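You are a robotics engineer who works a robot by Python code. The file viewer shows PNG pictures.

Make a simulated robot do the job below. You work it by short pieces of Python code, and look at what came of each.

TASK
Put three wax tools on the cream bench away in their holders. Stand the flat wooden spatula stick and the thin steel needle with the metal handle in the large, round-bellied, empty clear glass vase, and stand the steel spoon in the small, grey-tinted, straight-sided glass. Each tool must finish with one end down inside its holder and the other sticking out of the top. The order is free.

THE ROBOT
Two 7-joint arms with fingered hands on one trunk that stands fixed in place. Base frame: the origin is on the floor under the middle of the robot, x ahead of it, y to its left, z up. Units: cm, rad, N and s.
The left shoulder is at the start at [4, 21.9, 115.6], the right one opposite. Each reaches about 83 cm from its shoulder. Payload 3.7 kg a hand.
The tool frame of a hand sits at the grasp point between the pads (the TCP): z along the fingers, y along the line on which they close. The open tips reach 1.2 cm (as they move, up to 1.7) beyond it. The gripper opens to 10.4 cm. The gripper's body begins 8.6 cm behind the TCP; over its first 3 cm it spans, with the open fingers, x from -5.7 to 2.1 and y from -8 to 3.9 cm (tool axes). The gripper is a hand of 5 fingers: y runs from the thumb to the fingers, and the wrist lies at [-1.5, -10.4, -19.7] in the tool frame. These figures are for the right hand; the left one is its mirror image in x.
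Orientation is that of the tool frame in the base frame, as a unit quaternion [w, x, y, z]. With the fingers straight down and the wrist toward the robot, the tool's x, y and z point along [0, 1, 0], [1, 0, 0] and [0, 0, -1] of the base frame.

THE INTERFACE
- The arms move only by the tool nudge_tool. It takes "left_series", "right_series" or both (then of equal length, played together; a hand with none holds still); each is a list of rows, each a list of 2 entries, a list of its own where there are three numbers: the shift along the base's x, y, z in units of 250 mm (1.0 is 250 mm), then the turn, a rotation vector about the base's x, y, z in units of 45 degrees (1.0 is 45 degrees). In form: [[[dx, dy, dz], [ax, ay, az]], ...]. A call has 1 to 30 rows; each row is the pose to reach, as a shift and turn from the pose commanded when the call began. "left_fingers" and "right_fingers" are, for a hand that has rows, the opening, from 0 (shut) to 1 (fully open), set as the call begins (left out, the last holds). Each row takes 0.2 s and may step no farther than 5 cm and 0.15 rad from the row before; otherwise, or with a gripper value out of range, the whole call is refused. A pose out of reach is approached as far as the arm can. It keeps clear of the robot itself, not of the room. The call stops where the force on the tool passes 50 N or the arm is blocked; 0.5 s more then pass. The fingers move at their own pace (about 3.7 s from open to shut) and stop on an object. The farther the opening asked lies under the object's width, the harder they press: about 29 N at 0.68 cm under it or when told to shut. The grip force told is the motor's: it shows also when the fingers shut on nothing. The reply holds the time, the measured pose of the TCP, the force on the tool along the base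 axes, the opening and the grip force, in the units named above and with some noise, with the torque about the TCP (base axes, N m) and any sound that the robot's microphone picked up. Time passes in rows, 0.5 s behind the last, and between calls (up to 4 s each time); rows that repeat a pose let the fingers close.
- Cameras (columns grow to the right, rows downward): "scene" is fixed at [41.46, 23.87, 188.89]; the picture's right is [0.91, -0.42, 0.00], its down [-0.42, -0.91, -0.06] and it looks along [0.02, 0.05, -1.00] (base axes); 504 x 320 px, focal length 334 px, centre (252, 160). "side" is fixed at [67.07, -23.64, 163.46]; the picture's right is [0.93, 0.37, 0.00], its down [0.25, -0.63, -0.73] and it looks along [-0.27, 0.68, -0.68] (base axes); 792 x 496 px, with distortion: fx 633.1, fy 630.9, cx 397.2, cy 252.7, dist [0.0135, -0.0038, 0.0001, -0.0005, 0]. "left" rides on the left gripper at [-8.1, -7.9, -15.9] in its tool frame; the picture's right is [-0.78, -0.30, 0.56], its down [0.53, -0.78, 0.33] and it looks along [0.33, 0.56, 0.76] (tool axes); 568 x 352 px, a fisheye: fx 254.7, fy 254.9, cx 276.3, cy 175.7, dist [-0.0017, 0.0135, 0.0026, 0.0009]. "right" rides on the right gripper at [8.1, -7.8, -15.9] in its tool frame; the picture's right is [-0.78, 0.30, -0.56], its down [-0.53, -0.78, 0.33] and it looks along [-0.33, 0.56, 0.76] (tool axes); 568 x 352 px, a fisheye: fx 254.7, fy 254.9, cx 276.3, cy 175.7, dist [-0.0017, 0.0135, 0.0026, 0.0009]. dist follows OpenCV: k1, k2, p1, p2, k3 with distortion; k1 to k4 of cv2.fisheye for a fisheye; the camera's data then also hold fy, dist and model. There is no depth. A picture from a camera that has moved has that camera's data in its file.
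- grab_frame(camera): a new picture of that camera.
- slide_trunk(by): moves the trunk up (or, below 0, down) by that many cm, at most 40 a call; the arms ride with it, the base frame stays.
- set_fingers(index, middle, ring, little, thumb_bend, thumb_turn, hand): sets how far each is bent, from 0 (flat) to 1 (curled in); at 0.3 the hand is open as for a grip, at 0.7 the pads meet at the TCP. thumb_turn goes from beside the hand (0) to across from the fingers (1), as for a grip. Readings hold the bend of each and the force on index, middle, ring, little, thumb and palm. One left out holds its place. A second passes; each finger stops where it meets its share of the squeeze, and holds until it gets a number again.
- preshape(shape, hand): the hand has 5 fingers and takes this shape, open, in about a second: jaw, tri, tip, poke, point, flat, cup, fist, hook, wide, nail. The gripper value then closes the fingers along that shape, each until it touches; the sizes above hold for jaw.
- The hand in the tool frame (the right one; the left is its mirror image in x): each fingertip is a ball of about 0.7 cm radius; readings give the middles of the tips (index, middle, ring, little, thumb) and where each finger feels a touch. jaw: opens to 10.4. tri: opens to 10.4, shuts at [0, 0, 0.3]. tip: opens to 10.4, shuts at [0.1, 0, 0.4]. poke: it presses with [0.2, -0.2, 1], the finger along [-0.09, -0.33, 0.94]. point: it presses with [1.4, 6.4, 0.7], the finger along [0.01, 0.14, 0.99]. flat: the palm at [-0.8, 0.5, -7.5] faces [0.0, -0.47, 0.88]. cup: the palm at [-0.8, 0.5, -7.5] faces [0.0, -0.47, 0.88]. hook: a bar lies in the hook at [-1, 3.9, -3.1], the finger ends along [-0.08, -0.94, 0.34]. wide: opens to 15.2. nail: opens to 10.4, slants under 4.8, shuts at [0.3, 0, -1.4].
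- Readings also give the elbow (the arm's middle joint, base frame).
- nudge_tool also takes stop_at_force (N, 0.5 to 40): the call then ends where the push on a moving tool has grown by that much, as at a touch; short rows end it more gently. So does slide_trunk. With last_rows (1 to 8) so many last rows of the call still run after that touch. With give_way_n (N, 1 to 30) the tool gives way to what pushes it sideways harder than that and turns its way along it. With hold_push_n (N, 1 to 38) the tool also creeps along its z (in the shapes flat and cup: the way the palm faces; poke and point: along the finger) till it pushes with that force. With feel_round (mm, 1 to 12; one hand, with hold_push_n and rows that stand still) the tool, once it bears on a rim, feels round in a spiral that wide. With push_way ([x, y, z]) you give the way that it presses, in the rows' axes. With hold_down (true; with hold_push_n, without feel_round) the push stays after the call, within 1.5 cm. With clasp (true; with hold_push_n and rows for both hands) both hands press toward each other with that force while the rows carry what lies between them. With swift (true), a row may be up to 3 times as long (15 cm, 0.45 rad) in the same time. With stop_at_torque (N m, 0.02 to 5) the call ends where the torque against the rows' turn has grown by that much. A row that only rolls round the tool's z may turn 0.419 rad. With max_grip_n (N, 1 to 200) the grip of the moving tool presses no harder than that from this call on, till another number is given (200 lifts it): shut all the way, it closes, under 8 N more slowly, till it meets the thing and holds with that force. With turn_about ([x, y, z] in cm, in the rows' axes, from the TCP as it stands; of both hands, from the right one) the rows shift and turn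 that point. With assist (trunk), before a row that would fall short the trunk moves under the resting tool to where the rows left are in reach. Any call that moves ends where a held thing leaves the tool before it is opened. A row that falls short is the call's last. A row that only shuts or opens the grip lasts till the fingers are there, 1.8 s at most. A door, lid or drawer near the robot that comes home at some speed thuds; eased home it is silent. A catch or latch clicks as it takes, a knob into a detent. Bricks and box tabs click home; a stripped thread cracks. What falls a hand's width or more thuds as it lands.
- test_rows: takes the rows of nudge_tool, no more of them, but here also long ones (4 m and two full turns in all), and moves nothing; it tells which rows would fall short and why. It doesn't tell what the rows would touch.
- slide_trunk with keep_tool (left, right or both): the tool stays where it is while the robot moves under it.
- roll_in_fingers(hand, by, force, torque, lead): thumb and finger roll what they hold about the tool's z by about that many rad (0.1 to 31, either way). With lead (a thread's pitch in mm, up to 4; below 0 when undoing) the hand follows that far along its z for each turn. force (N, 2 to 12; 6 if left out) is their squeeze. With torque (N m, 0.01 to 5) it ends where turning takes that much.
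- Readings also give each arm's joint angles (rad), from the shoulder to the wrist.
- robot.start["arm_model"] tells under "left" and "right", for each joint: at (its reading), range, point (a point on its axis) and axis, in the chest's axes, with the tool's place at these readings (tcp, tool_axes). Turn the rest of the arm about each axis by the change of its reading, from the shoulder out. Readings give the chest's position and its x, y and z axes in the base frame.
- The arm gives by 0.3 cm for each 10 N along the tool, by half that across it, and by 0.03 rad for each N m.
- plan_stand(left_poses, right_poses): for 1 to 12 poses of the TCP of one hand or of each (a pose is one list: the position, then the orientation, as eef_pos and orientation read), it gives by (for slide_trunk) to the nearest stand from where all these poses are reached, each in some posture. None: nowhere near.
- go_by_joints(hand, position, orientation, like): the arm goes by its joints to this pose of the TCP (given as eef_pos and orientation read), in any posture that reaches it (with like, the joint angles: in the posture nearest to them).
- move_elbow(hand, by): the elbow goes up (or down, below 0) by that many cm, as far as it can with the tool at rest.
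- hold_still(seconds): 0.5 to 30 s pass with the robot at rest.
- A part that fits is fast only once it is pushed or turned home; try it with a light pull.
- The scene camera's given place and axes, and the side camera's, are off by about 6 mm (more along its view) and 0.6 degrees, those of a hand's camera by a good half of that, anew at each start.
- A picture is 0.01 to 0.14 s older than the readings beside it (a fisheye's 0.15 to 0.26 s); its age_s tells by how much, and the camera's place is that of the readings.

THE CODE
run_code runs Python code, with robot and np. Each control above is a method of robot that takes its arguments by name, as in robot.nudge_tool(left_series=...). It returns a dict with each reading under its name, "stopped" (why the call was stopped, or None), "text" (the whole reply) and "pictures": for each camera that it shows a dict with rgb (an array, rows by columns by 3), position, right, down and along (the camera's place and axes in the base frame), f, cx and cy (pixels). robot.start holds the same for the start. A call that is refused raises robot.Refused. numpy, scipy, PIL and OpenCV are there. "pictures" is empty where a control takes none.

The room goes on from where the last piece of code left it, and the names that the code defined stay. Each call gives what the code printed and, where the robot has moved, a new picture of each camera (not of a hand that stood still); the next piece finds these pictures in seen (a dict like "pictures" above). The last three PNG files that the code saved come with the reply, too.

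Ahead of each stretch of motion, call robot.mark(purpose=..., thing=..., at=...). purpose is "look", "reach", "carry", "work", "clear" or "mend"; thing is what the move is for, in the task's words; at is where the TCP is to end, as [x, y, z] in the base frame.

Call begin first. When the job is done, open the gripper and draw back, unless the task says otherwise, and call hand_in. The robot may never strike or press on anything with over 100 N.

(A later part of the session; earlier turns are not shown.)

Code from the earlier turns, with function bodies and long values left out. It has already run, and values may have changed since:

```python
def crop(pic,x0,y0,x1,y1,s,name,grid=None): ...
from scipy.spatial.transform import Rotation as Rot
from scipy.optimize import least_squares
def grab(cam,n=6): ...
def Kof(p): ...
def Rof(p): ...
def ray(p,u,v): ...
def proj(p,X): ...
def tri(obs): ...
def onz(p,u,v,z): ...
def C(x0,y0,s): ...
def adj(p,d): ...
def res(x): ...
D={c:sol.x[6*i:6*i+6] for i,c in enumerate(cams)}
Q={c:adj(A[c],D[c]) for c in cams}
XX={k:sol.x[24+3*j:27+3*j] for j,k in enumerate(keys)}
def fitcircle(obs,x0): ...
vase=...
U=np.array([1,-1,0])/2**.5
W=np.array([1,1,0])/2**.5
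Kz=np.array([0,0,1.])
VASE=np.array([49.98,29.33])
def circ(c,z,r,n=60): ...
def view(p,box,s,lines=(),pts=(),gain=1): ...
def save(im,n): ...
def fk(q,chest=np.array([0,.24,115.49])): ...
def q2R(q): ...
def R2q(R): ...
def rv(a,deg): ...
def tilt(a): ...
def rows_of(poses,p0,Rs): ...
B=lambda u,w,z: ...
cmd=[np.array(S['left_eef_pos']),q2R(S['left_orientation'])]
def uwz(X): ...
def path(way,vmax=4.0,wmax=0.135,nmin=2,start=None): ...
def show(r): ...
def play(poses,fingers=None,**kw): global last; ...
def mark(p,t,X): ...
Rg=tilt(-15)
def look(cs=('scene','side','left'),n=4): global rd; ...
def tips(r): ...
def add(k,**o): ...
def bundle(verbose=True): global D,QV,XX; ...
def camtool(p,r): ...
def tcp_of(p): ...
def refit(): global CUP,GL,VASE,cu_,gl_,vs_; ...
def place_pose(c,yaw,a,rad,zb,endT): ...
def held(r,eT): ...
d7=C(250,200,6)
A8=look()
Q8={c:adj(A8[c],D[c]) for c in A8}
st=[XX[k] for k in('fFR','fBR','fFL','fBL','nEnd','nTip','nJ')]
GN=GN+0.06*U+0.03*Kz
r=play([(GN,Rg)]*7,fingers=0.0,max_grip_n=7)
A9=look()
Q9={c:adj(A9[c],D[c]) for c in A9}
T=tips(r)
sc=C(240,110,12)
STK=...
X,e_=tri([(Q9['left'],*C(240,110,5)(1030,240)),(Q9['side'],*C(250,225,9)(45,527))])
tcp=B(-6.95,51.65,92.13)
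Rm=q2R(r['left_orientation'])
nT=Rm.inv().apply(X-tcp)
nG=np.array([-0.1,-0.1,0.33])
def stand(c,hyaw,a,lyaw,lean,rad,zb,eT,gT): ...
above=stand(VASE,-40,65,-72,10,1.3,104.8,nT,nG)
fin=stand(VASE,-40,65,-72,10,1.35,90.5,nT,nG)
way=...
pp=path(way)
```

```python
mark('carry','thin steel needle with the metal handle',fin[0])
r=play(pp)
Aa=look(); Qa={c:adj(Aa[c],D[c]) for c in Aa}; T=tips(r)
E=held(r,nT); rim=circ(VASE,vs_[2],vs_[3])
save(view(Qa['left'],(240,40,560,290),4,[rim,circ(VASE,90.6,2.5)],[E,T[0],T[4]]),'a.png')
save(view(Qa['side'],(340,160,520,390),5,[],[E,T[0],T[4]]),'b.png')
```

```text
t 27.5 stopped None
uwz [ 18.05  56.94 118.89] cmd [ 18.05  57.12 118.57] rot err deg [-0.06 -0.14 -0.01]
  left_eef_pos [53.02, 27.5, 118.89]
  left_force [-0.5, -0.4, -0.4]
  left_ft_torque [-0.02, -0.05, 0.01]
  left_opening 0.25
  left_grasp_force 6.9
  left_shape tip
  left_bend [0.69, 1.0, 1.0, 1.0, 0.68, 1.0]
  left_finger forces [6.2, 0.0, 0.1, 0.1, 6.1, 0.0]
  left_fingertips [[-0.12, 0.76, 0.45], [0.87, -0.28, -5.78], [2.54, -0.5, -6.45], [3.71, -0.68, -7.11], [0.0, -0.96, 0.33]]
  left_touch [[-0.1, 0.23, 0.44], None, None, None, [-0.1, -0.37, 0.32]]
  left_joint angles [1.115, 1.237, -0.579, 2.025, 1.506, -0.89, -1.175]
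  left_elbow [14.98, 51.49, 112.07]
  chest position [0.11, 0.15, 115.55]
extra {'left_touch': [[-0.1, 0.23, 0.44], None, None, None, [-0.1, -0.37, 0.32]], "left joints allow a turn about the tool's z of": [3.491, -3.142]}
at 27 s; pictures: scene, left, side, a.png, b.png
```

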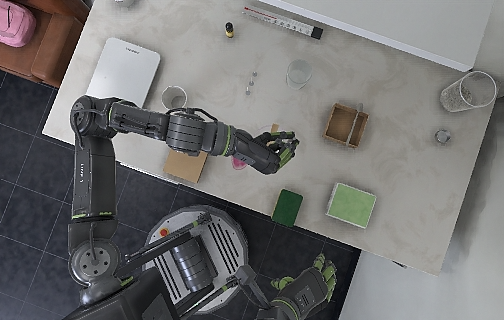

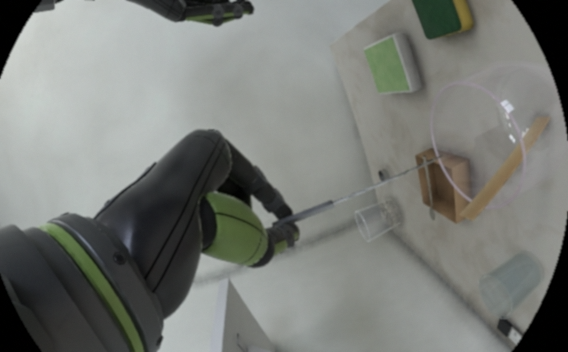

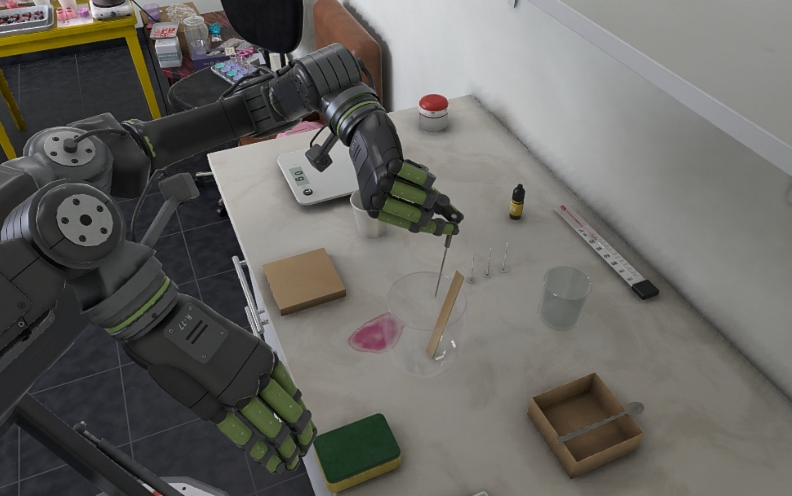

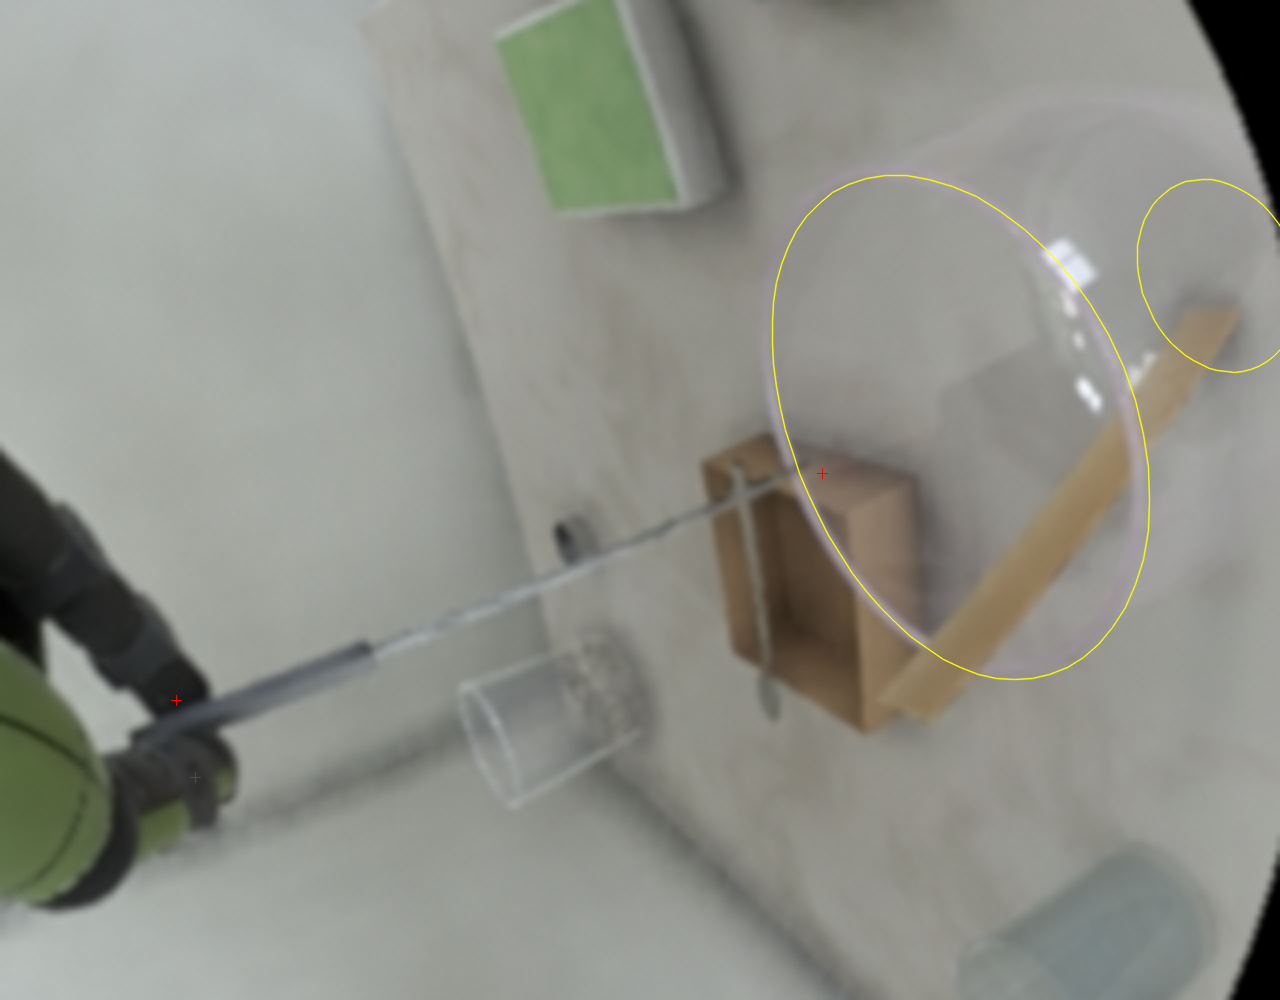

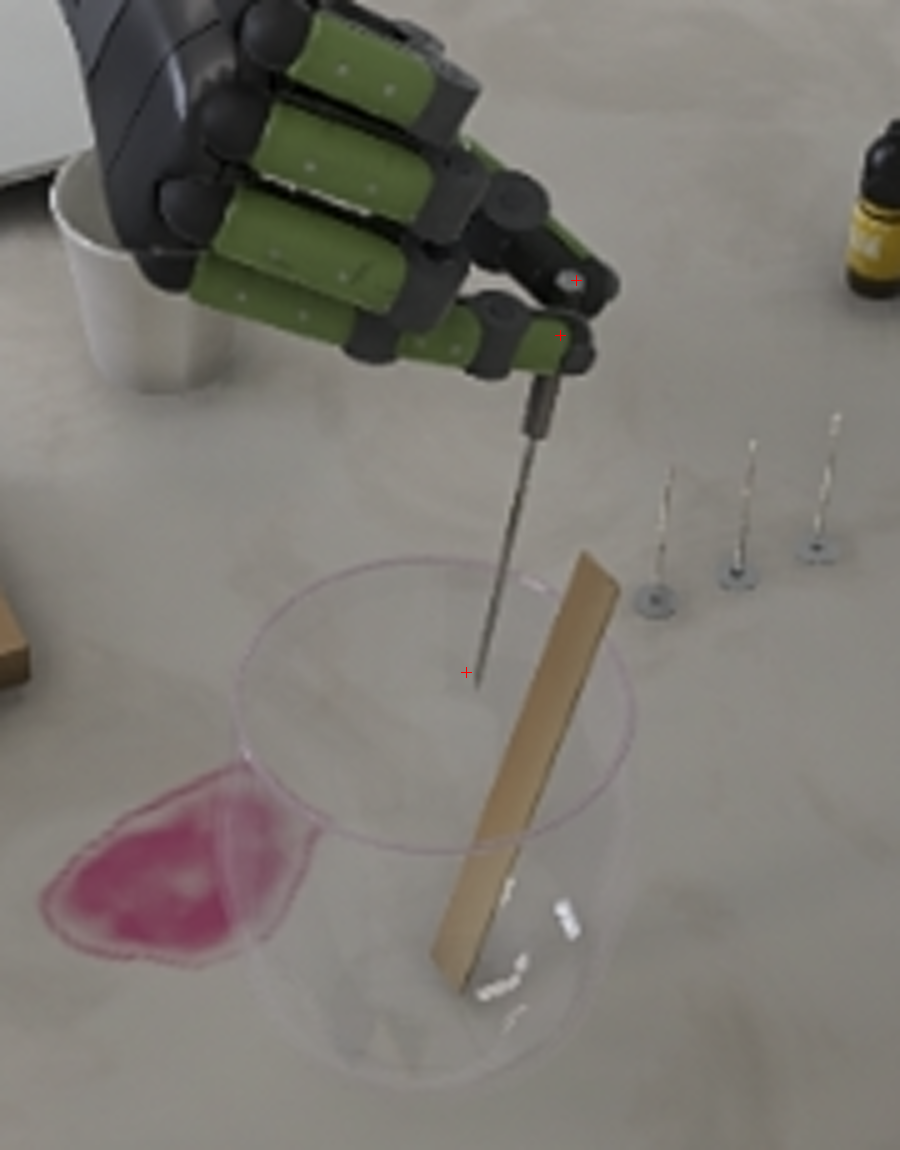

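```python
X,e_=tri([(Qa['left'],*C(240,40,4)(810,463)),(Qa['side'],*C(340,160,5)(477,689))]); print(uwz(X),e_)
nT2=q2R(r['left_orientation']).inv().apply(X-np.array(r['left_eef_pos'])); print(nT2,np.linalg.norm(nT2-nG))
nT2=nG+(nT2-nG)/np.linalg.norm(nT2-nG)*13.72
low=stand(VASE+0.1*W[:2],-40,65,-75,11.5,1.35,91.6,nT2,nG)
print(uwz(low[0]),uwz(low[1].as_matrix().T))
assert np.linalg.norm(nT2-nT)<1.2
mark('carry','thin steel needle with the metal handle',low[0]-1.1*Kz)
r=play(path([low],vmax=3))
if not r['stopped']:
    r=play([(low[0]-Kz*0.15*i,low[1]) for i in range(1,11)],stop_at_force=1.2)
print('end',uwz(held(r,nT2)))
Ab=look(); Qb={c:adj(Ab[c],D[c]) for c in Ab}; T=tips(r); E=held(r,nT2); print(uwz(T[[0,4]]))
save(view(Qb['left'],(240,60,520,310),4,[],[E,T[0],T[4]]),'a.png')
save(np.hstack([view(Qb['side'],(350,220,510,390),5,[],[E]),view(Qb['scene'],(230,105,315,190),10)]),'b.png')
```

```text
[ 16.44  56.48 104.99] [0.04, 0.04]
[-13.39  -0.79   4.  ] 13.806944191734889
[ 18.5   57.14 105.27] [[ 0.32  0.28  0.9 ]
 [ 0.76 -0.65 -0.06]
 [ 0.57  0.71 -0.42]]
t 29.4 stopped None
uwz [ 18.55  57.17 105.18] cmd [ 18.5   57.14 105.27] rot err deg [-0.08 -0.22 -0.2 ]
  left_eef_pos [53.54, 27.31, 105.18]
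  left_force [-0.6, 0.4, 0.2]
  left_ft_torque [-0.05, -0.03, -0.02]
  left_opening 0.25
  left_grasp_force 6.6
  left_shape tip
  left_bend [0.69, 1.0, 1.0, 1.0, 0.68, 1.0]
  left_finger forces [6.1, 0.0, 0.1, 0.1, 6.1, 0.0]
  left_fingertips [[-0.12, 0.76, 0.45], [0.87, -0.28, -5.78], [2.54, -0.5, -6.45], [3.71, -0.68, -7.11], [0.0, -0.96, 0.33]]
  left_touch [[-0.07, 0.2, 0.37], None, None, None, [-0.06, -0.35, 0.33]]
  left_joint angles [0.791, 1.307, -0.681, 2.086, 1.333, -0.588, -1.21]
  left_elbow [11.84, 52.13, 109.97]
  chest position [0.1, 0.17, 115.55]
extra {'left_touch': [[-0.07, 0.2, 0.37], None, None, None, [-0.06, -0.35, 0.33]], "left joints allow a turn about the tool's z of": [3.665, -1.92]}
t 31.7 stopped stopped in row 9 (left hand): the force on the tool changed by as much as was asked; the commanded pose now lies on the row's line, as far along as the tool got
uwz [ 18.7   57.09 104.23] cmd [ 18.7   57.09 104.23] rot err deg [0. 0. 0.]
  left_eef_pos [53.59, 27.15, 104.23]
  left_force [-0.5, 0.3, 0.0]
  left_ft_torque [0.02, -0.01, -0.01]
  left_opening 0.25
  left_grasp_force 7.1
  left_shape tip
  left_bend [0.69, 1.0, 1.0, 1.0, 0.68, 1.0]
  left_finger forces [6.1, 0.1, 0.1, 0.0, 6.0, 0.0]
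  left_fingertips [[-0.12, 0.76, 0.45], [0.87, -0.28, -5.78], [2.54, -0.5, -6.45], [3.71, -0.68, -7.11], [0.0, -0.96, 0.33]]
  left_touch [[-0.09, 0.22, 0.45], None, None, None, [-0.1, -0.38, 0.23]]
  left_joint angles [0.768, 1.307, -0.688, 2.087, 1.311, -0.564, -1.203]
  left_elbow [11.44, 52.32, 109.74]
  chest position [0.09, 0.17, 115.55]
extra {'left_touch': [[-0.09, 0.22, 0.45], None, None, None, [-0.1, -0.38, 0.23]], "left joints allow a turn about the tool's z of": [3.665, -1.745], 'stopped in row 9 (left hand)': "the force on the tool changed by as much as was asked; the commanded pose now lies on the row's line, as far along as the tool got"}
end [16.17 56.67 90.56]
[[ 19.49  56.88 103.89]
 [ 18.16  57.95 104.15]]
at 32 s; pictures: scene, left, side, a.png, b.png
```

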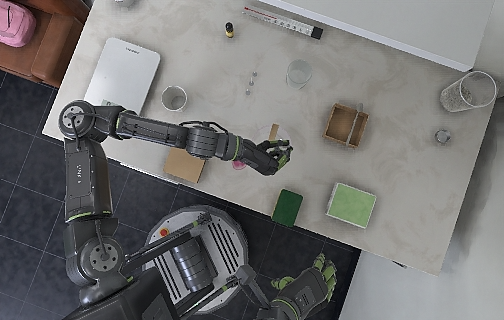

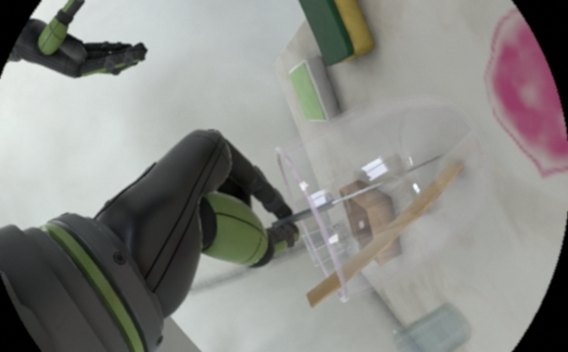

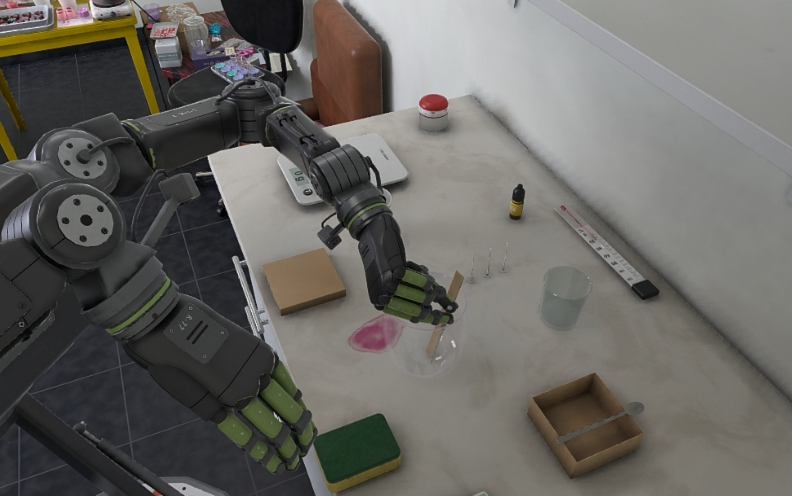

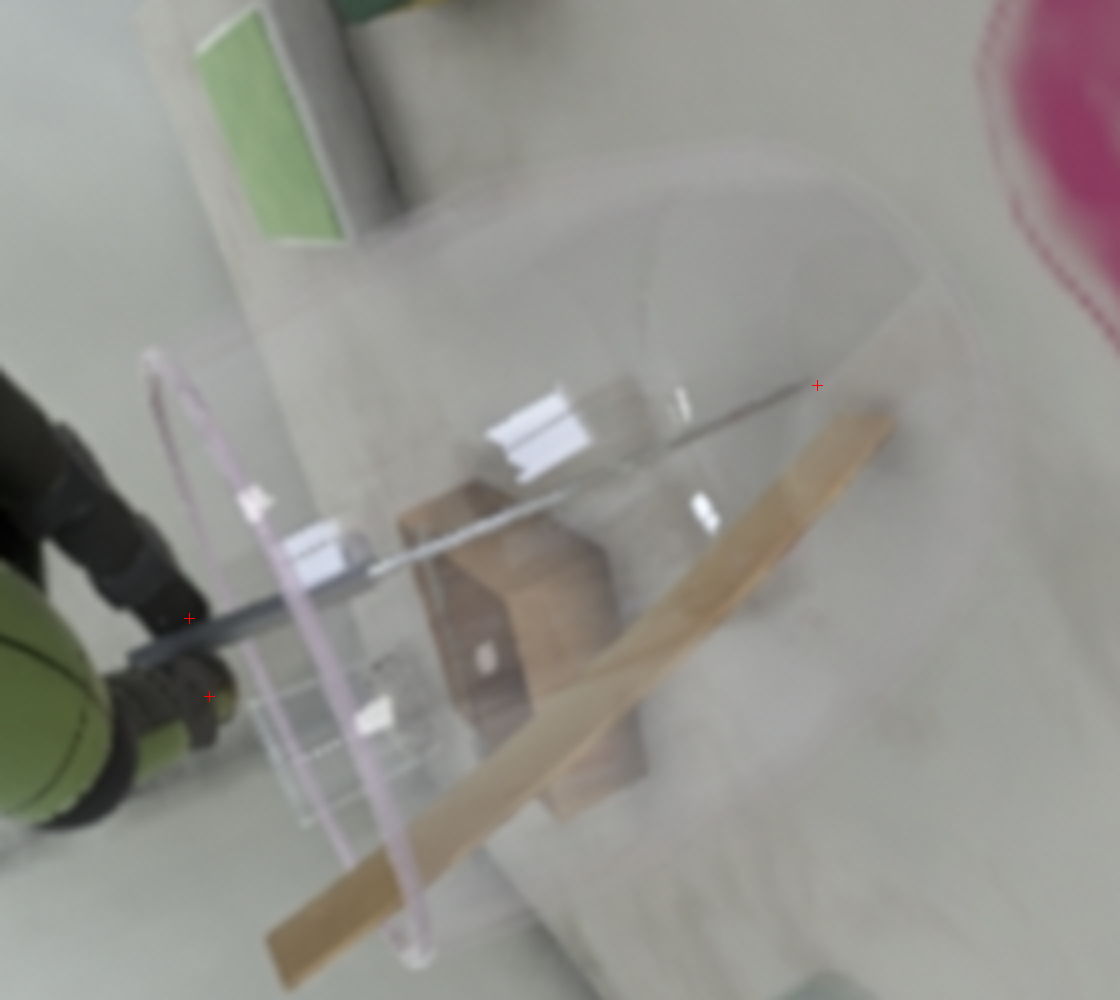

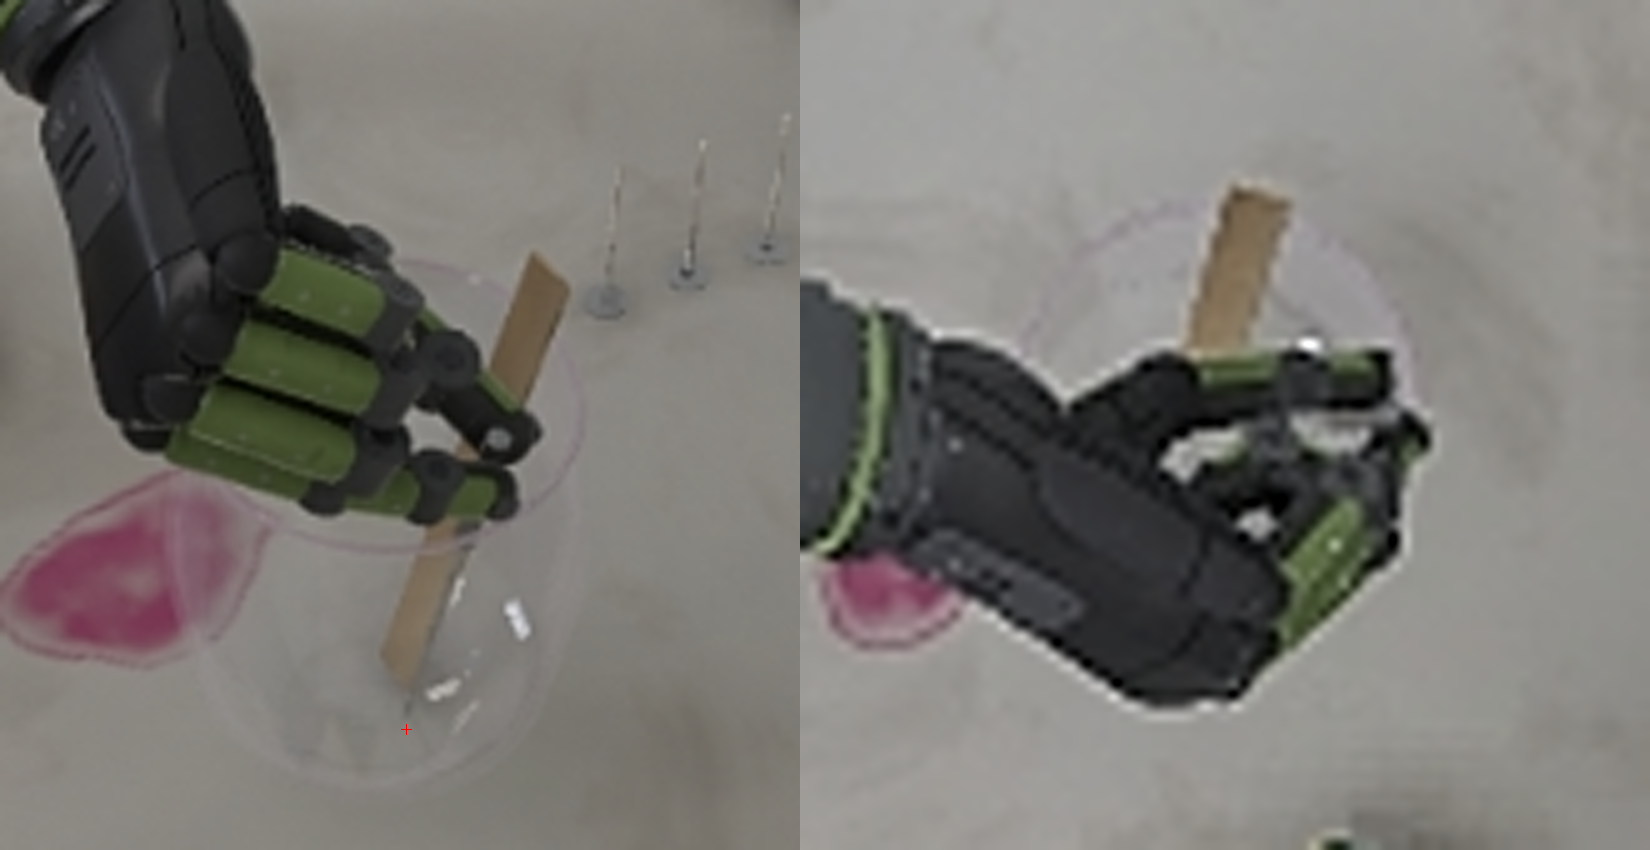

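```python
cmd[:]=[np.r_[low[0][:2],104.15],low[1]]
mark('clear','thin steel needle with the metal handle',cmd[0]+0.3*Kz)
r=play([(cmd[0]+h*Kz,cmd[1]) for h in (0,0.1,0.3)],fingers=0.15)
Ac=look(); Qc={c:adj(Ac[c],D[c]) for c in Ac}
save(view(Qc['left'],(240,60,520,310),4),'a.png')
save(np.hstack([view(Qc['side'],(350,220,510,390),5),view(Qc['scene'],(230,105,315,190),10)]),'b.png')
```

```text
t 33.2 stopped None
uwz [ 18.62  56.96 104.58] cmd [ 18.5   57.14 104.45] rot err deg [-0.08 -0.13 -0.19]
  left_eef_pos [53.44, 27.11, 104.58]
  left_force [0.2, 0.3, 0.6]
  left_ft_torque [0.02, -0.02, -0.01]
  left_opening 1.61
  left_grasp_force 0.1
  left_shape tip
  left_bend [0.63, 0.94, 0.95, 0.97, 0.63, 1.0]
  left_finger forces [0.1, 0.0, 0.0, 0.0, 0.0, 0.1]
  left_fingertips [[-0.07, 1.48, 0.34], [0.77, -0.36, -4.75], [2.54, -0.67, -5.47], [3.72, -0.8, -6.23], [-0.02, -1.62, 0.32]]
  left_joint angles [0.775, 1.304, -0.686, 2.087, 1.314, -0.572, -1.203]
  left_elbow [11.78, 52.23, 109.81]
  chest position [0.1, 0.16, 115.55]
extra {"left joints allow a turn about the tool's z of": [3.665, -1.92]}
at 33 s; pictures: scene, left, side, a.png, b.png
```

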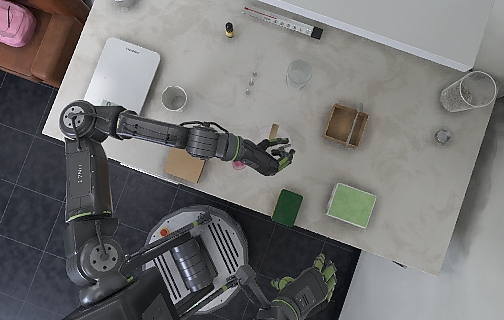

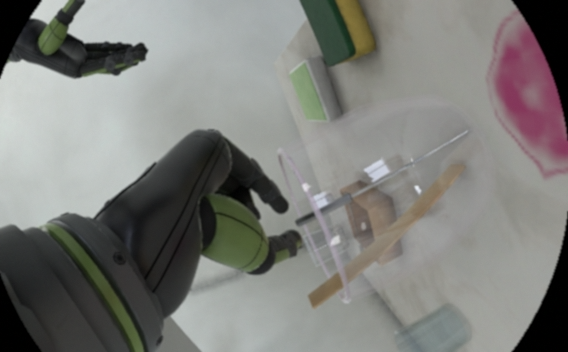

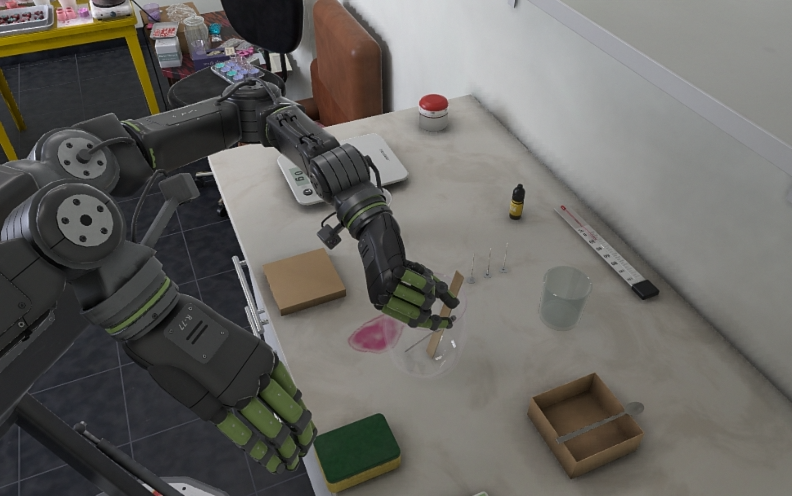

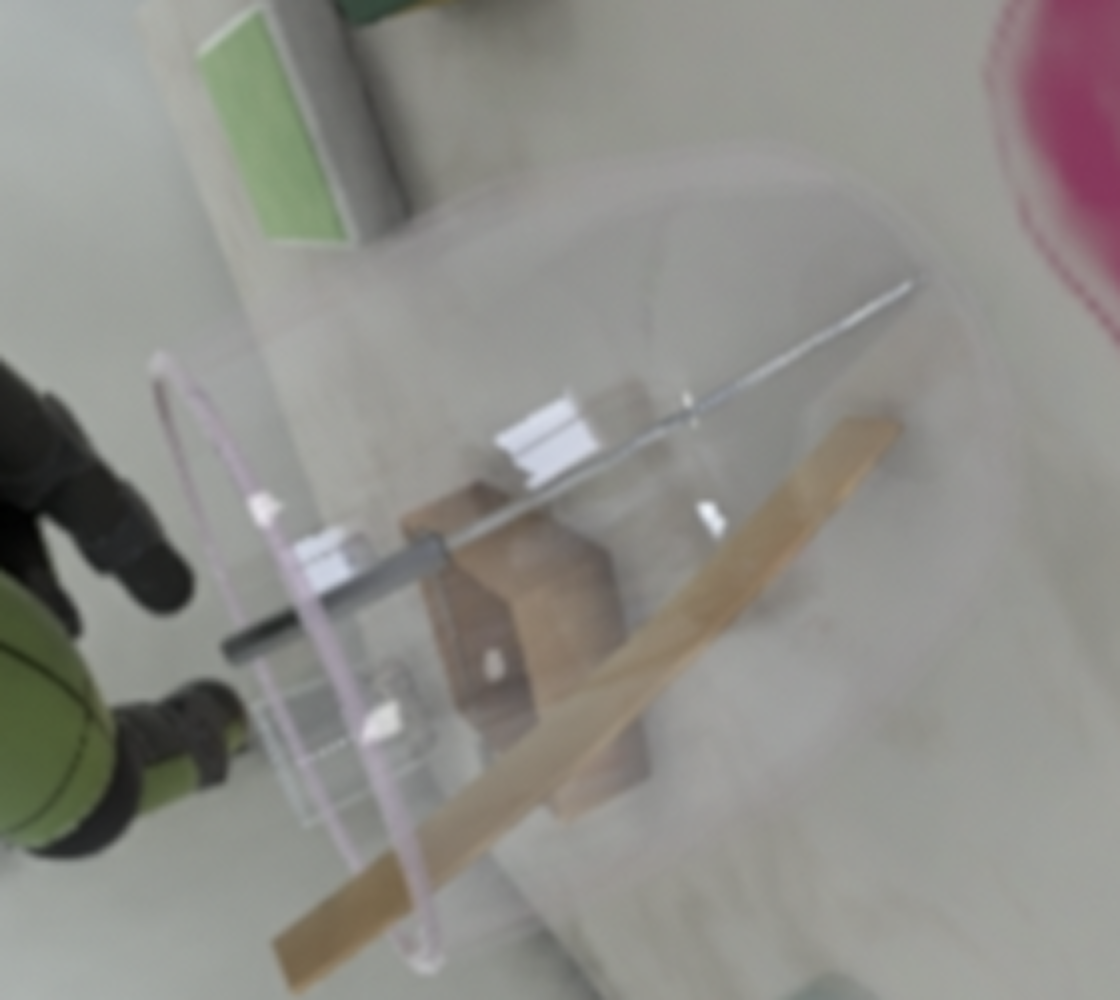

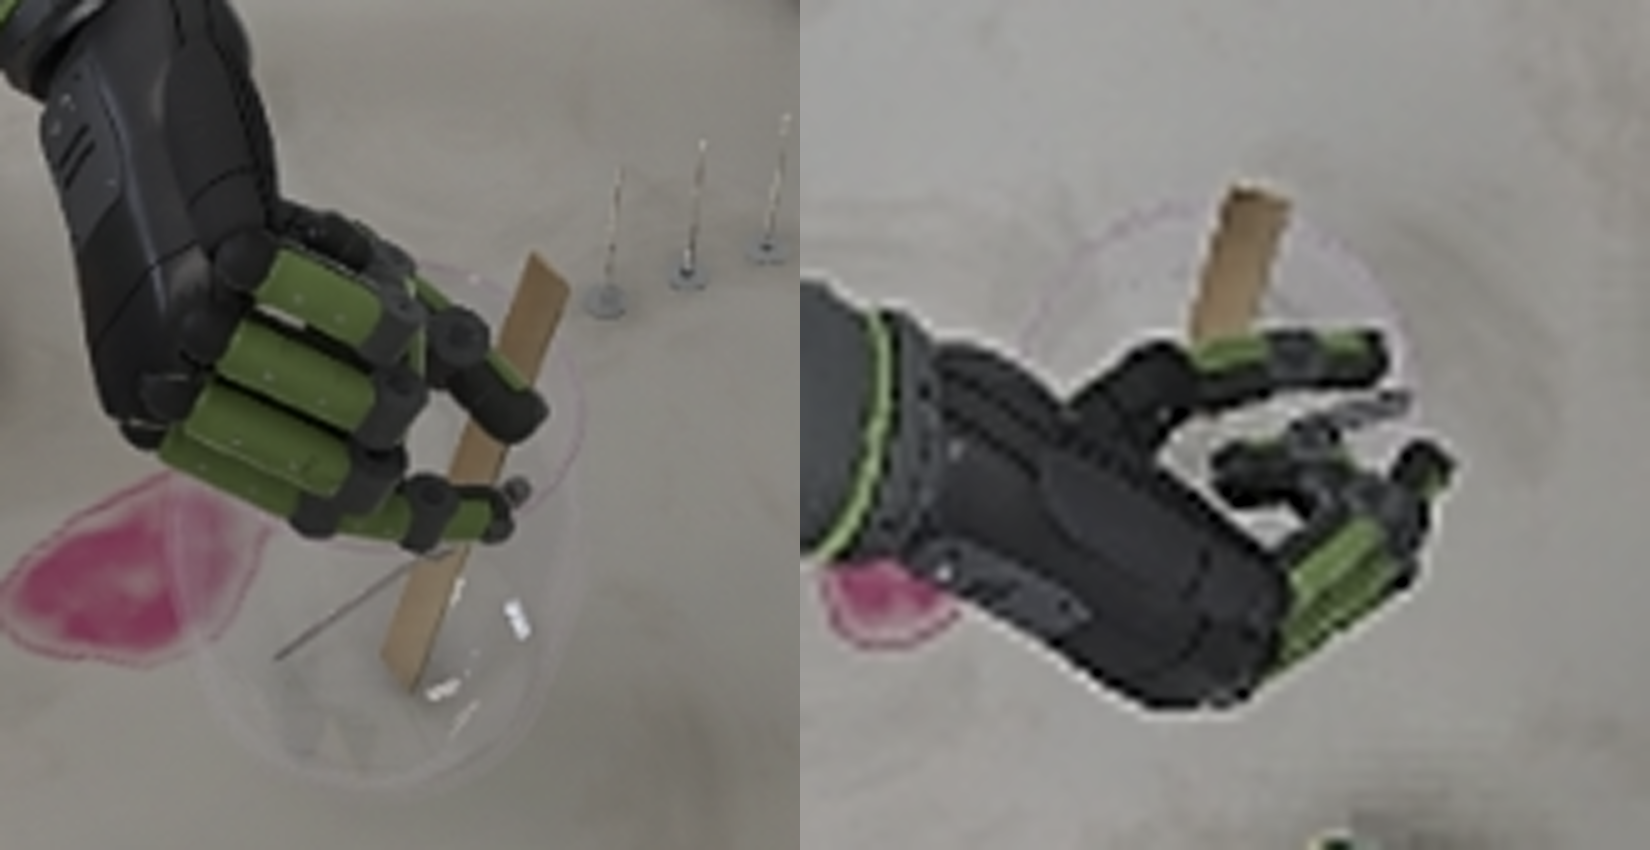

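```python
lc=C(240,60,4); dcc=C(350,220,5); scc=C(230,105,10)
NT,e1=tri([(Qc['left'],*lc(227,654)),(Qc['side'],*dcc(518,488)),(Qc['scene'],*scc(603,402))])
NB,e2=tri([(Qc['left'],*lc(915,283)),(Qc['side'],*dcc(274,660))])
print(uwz(NT),e1,uwz(NB),e2,np.linalg.norm(NT-NB))
print('radial',np.linalg.norm(NT[:2]-VASE),np.linalg.norm(NB[:2]-VASE))
obs=[(QV[{id(Q[c]):c for c in Q}[id(p)]],uv) for p,uv in vase]
def fit3(x):
    r=[np.linalg.norm(onz(p,*uv,x[2])[:2]-x[:2])-x[3] for p,uv in obs[:16]]
    cc=proj(Qc['left'],circ(x[:2],x[2],x[3],1500))
    for a in [(160,362),(262,510),(310,610),(345,690),(400,850),(428,965),(345,850),(280,712),(230,595),(180,460)]:
        r.append(np.min(np.linalg.norm(cc-lc(*a),axis=1))*0.07)
    return r
s=least_squares(fit3,vs_,diff_step=1e-4); print(s.x,uwz(s.x[:3]),np.round(s.fun,2))
save(view(Qc['left'],(265,180,345,260),12),'a.png')
save(view(Qc['left'],(380,80,510,240),7,[circ(VASE,90.6,2.5),circ(VASE,90.6,3.5)],gain=4),'b.png')
```

```text
[ 19.1   57.81 103.62] [0.07, 0.1, 0.07] [12.71 54.12 90.92] [0.02, 0.02] 14.687341664611697
radial 4.733396614625622 2.8778290318936786
[ 50.13  29.37 103.12   5.15] [ 14.68  56.22 103.12] [ 0.07  0.16 -0.07  0.05  0.13 -0.03  0.07 -0.06 -0.02 -0.07  0.    0.06 -0.12 -0.07  0.02  0.03  0.06  0.01  0.03  0.04  0.15  0.07  0.05  0.03  0.01  0.01]
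at 33 s; pictures: a.png, b.png
```

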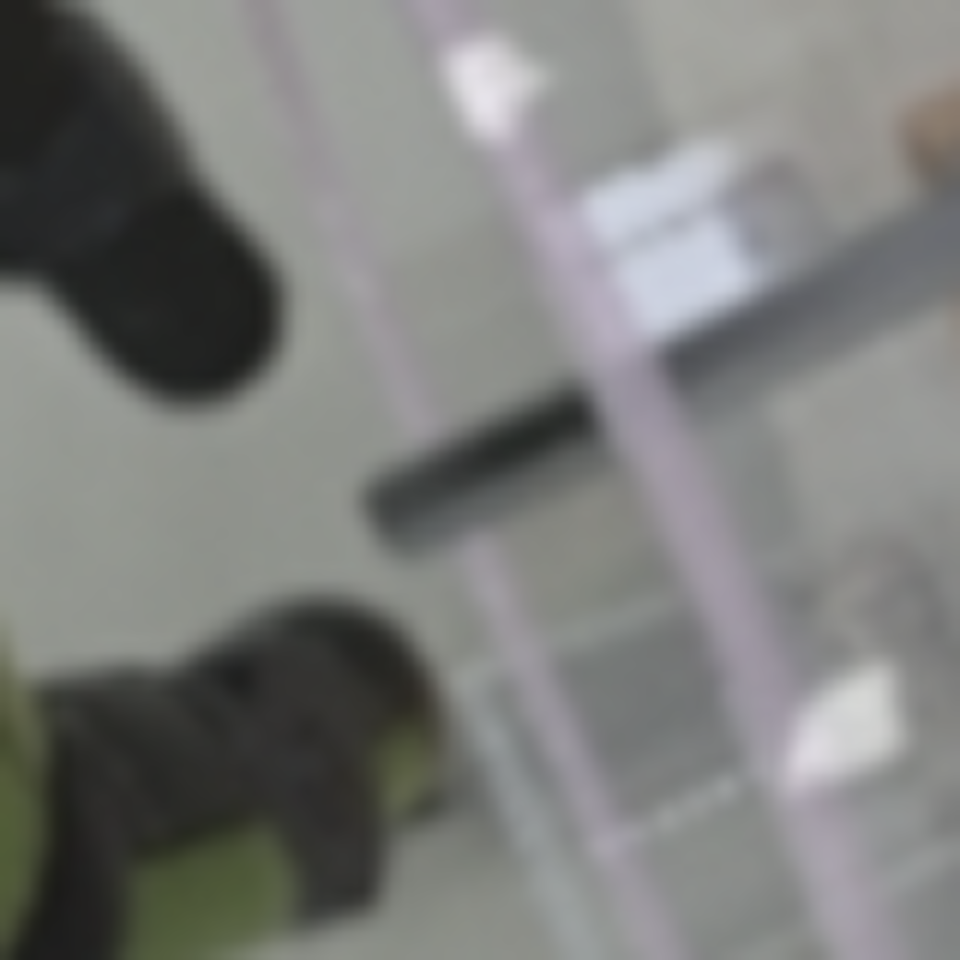

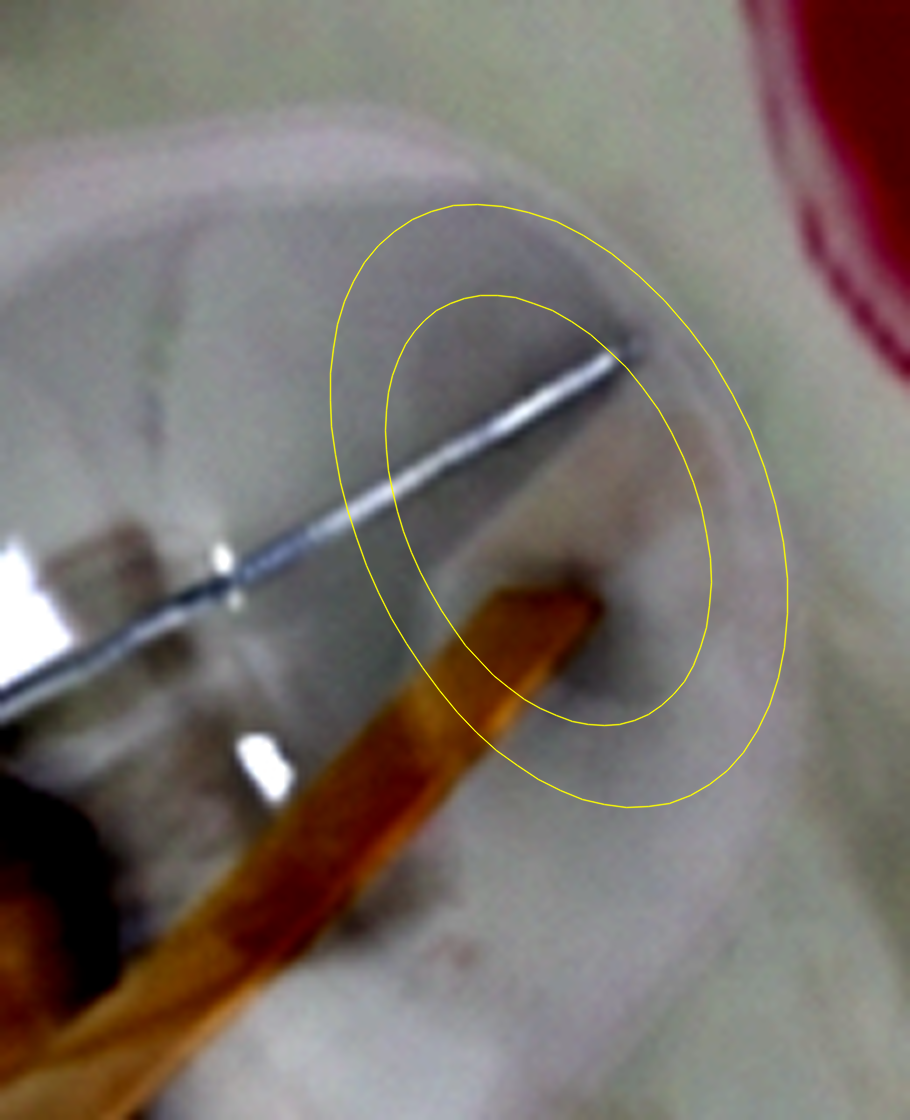

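```python
vs_=np.array([50.13,29.39,103.12,5.15]); VASE=vs_[:2]
Rm=q2R(r['left_orientation']); pm=np.array(r['left_eef_pos'])
J={}
for k,a,b in [('tt',(562,358),(515,412)),('tIP',(497,358),(462,357)),('it',(622,468),(485,515)),('iDIP',(605,515),(425,515)),('iPIP',(580,572),(318,505)),('iMCP',(445,665),(160,425))]:
    X,e_=tri([(Qc['scene'],*scc(*a)),(Qc['side'],*dcc(*b))]); J[k]=Rm.inv().apply(X-pm); print(k,J[k],e_)
X,e_=tri([(Qc['scene'],*scc(362,385)),(Qc['left'],*lc(60,770))]); J['tMCP']=Rm.inv().apply(X-pm); print(J['tMCP'],e_)
pts=[pm+Rm.apply(v) for v in J.values()]
save(view(Qc['left'],(170,110,340,300),5,[],pts),'a.png')
save(np.hstack([view(Qc['side'],(350,220,510,390),5,[],pts),view(Qc['scene'],(230,105,315,190),10,[],pts)]),'b.png')
```

```text
tt [ 0.05 -1.7   0.48] [0.0, 0.0]
tIP [ 0.05 -2.49 -1.24] [0.04, 0.04]
it [-0.18  1.47  0.61] [0.01, 0.01]
iDIP [-0.09  2.3  -0.73] [0.12, 0.12]
iPIP [ 0.17  3.36 -2.9 ] [0.63, 0.63]
iMCP [ 0.11  3.53 -7.3 ] [0.47, 0.47]
[-0.09 -3.4  -4.95] [0.16, 0.16]
at 33 s; pictures: a.png, b.png
```

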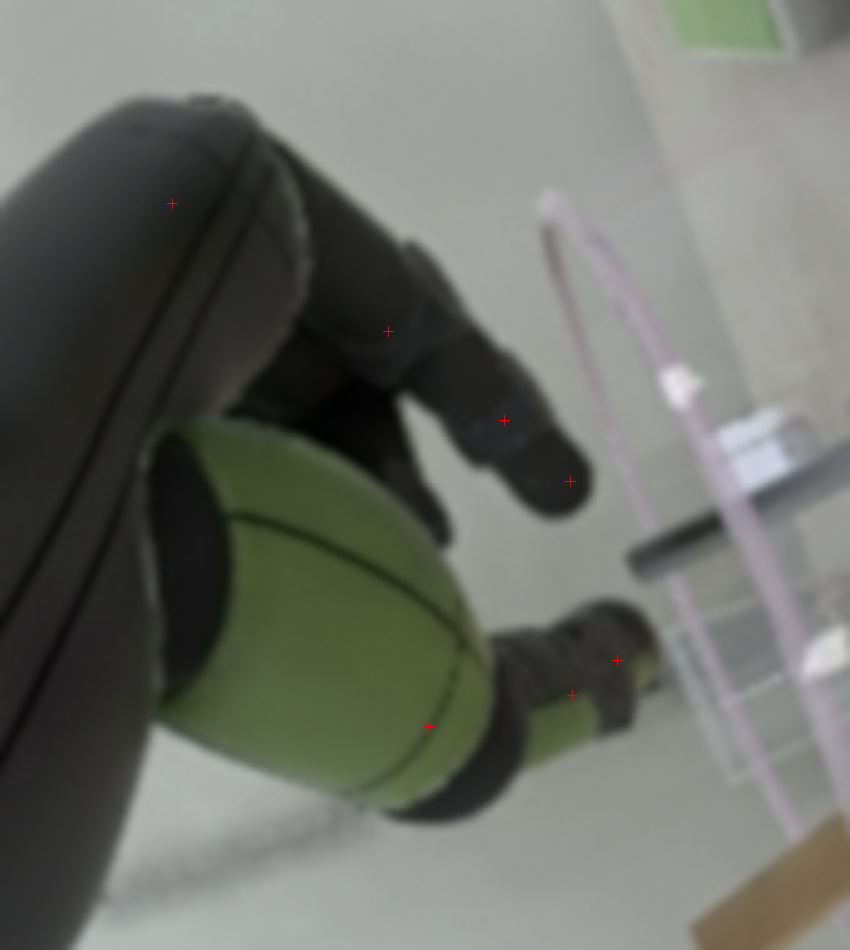

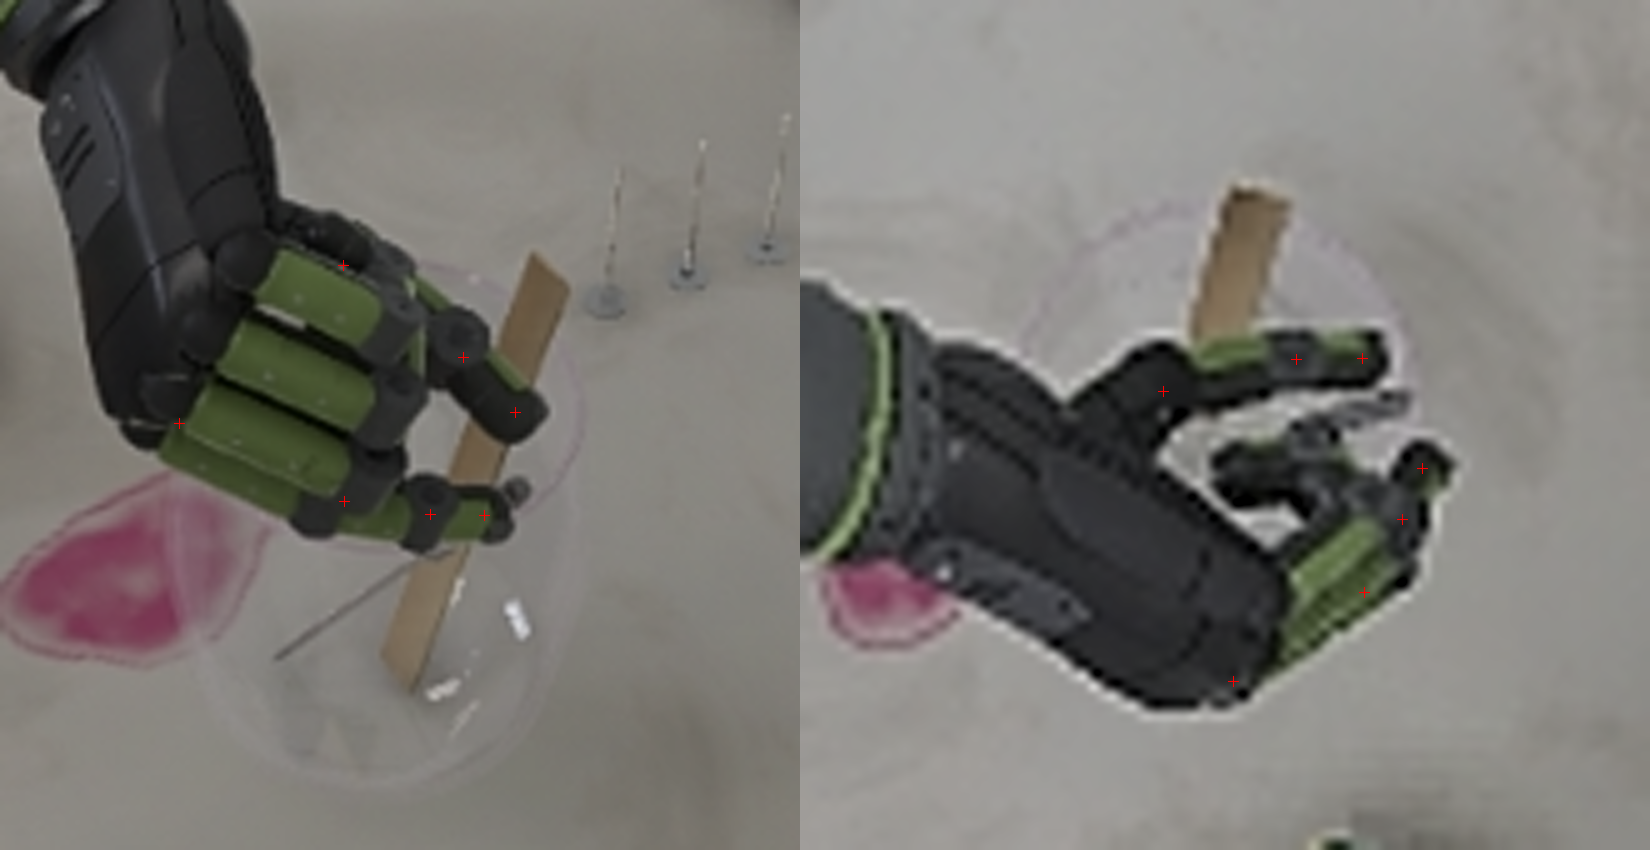

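```python
chains=[[(0,-1.63,.38,.7),(0,-2.5,-1.25,.9),(0,-3.6,-5,1.15),(0,-3.5,-9,2.2)],
        [(-.1,1.48,.42,.65),(-.15,2.3,-.75,.85),(-.4,3.3,-2.9,.95),(-.8,3.0,-7.3,1.5)],
        [(.8,-.4,-4.75,.7),(1,.6,-3.1,.85),(1.3,2.8,-2.6,.95),(1.4,3.2,-7,1.2)]]
SP=np.vstack([np.linspace(a,b,6) for c in chains for a,b in zip(c[:-1],c[1:])])
stkP=np.vstack([np.linspace(STK[0][0]*(1-t)+STK[1][0]*t,STK[2][0]*(1-t)+STK[3][0]*t,50) for t in(0,.5,1)])
ndl=np.linspace(NT,NT+(NB-NT)/3,25)
def clr(p,R):
    X=p+R.apply(SP[:,:3]); rad=np.linalg.norm(X[:,:2]-VASE,axis=1)
    dw=np.hypot(rad-5.07,np.maximum(X[:,2]-103.0,0))-0.22-SP[:,3]
    ds=np.linalg.norm(X[:,None]-stkP,axis=2).min(1)-SP[:,3]-.1
    dn=np.linalg.norm(X[:,None]-ndl,axis=2).min(1)-SP[:,3]-.35
    return np.array([dw[:18].min(),dw[18:].min(),ds.min(),dn.min()])
nd=(NT-NB)/np.linalg.norm(NT-NB); gT=np.array([-0.05,-0.07,0.38])
def regrip(d,yaw,a,perp=1):
    R=rv(Kz,yaw)*tilt(a); y=R.apply([0,1,0]); y2=y-perp*(y@nd)*nd; y2/=np.linalg.norm(y2)
    R=Rot.from_rotvec(np.cross(y,y2))*R
    return NT-d*nd-R.apply(gT),R
for d in (2.0,2.5,3.0):
  for yaw in (-58,-64,-70):
    for a in (30,40,48):
        p,R=regrip(d,yaw,a); eT=R.inv().apply(NB-p)
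        f=stand(VASE,-70,a+23,-70.5,6.0,2.4,90.7,eT,gT)
        print(d,yaw,a,clr(p,R),clr(*f)[:3],round(f[0][2],1))
```

```text
2.0 -58 30 [ 0.45 -0.45  1.53  0.51] [0.16 0.18 1.18] 103.6
2.0 -58 40 [ 0.45 -0.35  1.52  0.51] [0.17 0.17 1.09] 103.5
2.0 -58 48 [ 0.46 -0.28  1.49  0.51] [0.17 0.16 1.  ] 103.5
2.0 -64 30 [ 0.33 -0.25  1.19  0.51] [0.16 0.18 1.18] 103.6
2.0 -64 40 [ 0.33 -0.15  1.22  0.51] [0.17 0.17 1.09] 103.5
2.0 -64 48 [ 0.34 -0.08  1.23  0.51] [0.17 0.16 1.  ] 103.5
2.0 -70 30 [ 0.21 -0.05  0.79  0.51] [0.16 0.18 1.19] 103.6
2.0 -70 40 [0.22 0.04 0.85 0.51] [0.17 0.17 1.1 ] 103.5
2.0 -70 48 [0.22 0.03 0.87 0.51] [0.17 0.16 1.  ] 103.5
2.5 -58 30 [ 0.69 -0.36  1.44  0.51] [0.14 0.2  1.05] 103.1
2.5 -58 40 [ 0.7  -0.31  1.43  0.51] [0.15 0.19 0.96] 103.0
2.5 -58 48 [ 0.7  -0.41  1.42  0.51] [ 0.16 -0.26  0.87] 103.0
2.5 -64 30 [ 0.58 -0.1   1.14  0.51] [0.14 0.2  1.05] 103.1
2.5 -64 40 [0.58 0.01 1.16 0.51] [0.15 0.19 0.96] 103.0
2.5 -64 48 [ 0.58 -0.04  1.15  0.51] [ 0.16 -0.26  0.87] 103.0
2.5 -70 30 [0.46 0.11 0.76 0.51] [0.14 0.2  1.06] 103.1
2.5 -70 40 [0.46 0.21 0.81 0.51] [0.15 0.19 0.96] 103.0
2.5 -70 48 [0.47 0.23 0.84 0.51] [ 0.16 -0.21  0.87] 103.0
3.0 -58 30 [ 0.94 -0.39  1.35  0.51] [0.19 0.25 0.92] 102.6
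3.0 -58 40 [ 0.94 -0.44  1.35  0.51] [0.2  0.24 0.83] 102.5
3.0 -58 48 [ 0.95 -0.45  1.33  0.51] [-0.25 -0.76  0.75] 102.5
3.0 -64 30 [ 0.82 -0.05  1.08  0.51] [0.19 0.25 0.92] 102.6
3.0 -64 40 [ 0.83 -0.08  1.1   0.51] [0.2  0.24 0.83] 102.5
3.0 -64 48 [ 0.83 -0.12  1.09  0.51] [-0.24 -0.76  0.75] 102.5
3.0 -70 30 [0.71 0.25 0.69 0.51] [0.19 0.25 0.92] 102.6
3.0 -70 40 [0.71 0.3  0.77 0.51] [0.2  0.24 0.83] 102.5
3.0 -70 48 [0.71 0.23 0.8  0.51] [-0.2  -0.71  0.75] 102.5
at 33 s; pictures: none, as the robot has not moved
```

```python
off=B(0.1,-0.1,0.1)
p,R=regrip(2.4,-72,39); p=p-0.12*R.apply([0,1,0]); print(uwz(p),clr(p,R),uwz(R.as_matrix().T))
RG=(p-off,R)
mid=(B(17.8,57.2,104.0),Rot.from_rotvec((R*cmd[1].inv()).as_rotvec()*0.85)*cmd[1])
pp=path([mid,RG],vmax=1.0,wmax=0.13)
for a,b in pp: print(uwz(a),clr(a+off,b))
eT=R.inv().apply(NB-p); f=stand(VASE,-70,62,-70.5,6.0,2.4,90.7,eT,gT)
print(robot.test_rows(left_series=rows_of(pp+[f],*cmd))['text'])
```

```text
[ 17.84  57.21 101.86] [0.33 0.29 0.54 0.43] [[ 0.71  0.33  0.62]
 [ 0.36 -0.93  0.09]
 [ 0.61  0.16 -0.78]]
[ 18.45  57.14 104.45] [1.15 0.32 2.92 0.78]
[ 18.34  57.13 104.44] [1.12 0.3  2.76 0.8 ]
[ 18.18  57.13 104.4 ] [1.04 0.3  2.52 0.84]
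[ 18.02  57.14 104.32] [0.94 0.34 2.27 0.84]
[ 17.88  57.16 104.18] [0.78 0.4  1.94 0.81]
[ 17.77  57.23 103.71] [0.48 0.31 1.44 0.71]
[ 17.74  57.27 102.74] [0.38 0.26 0.98 0.59]
[ 17.74  57.3  102.09] [0.35 0.29 0.67 0.48]
[ 17.74  57.31 101.76] [0.33 0.29 0.54 0.43]
every row is in reach
left fingertips at the last pose, as now bent (base frame): [[52.8, 26.3, 103.1], [49.7, 29.8, 106.2], [50.0, 30.0, 108.1], [49.9, 30.1, 109.5], [54.0, 29.1, 103.2]]
at 33 s; pictures: scene, side
```

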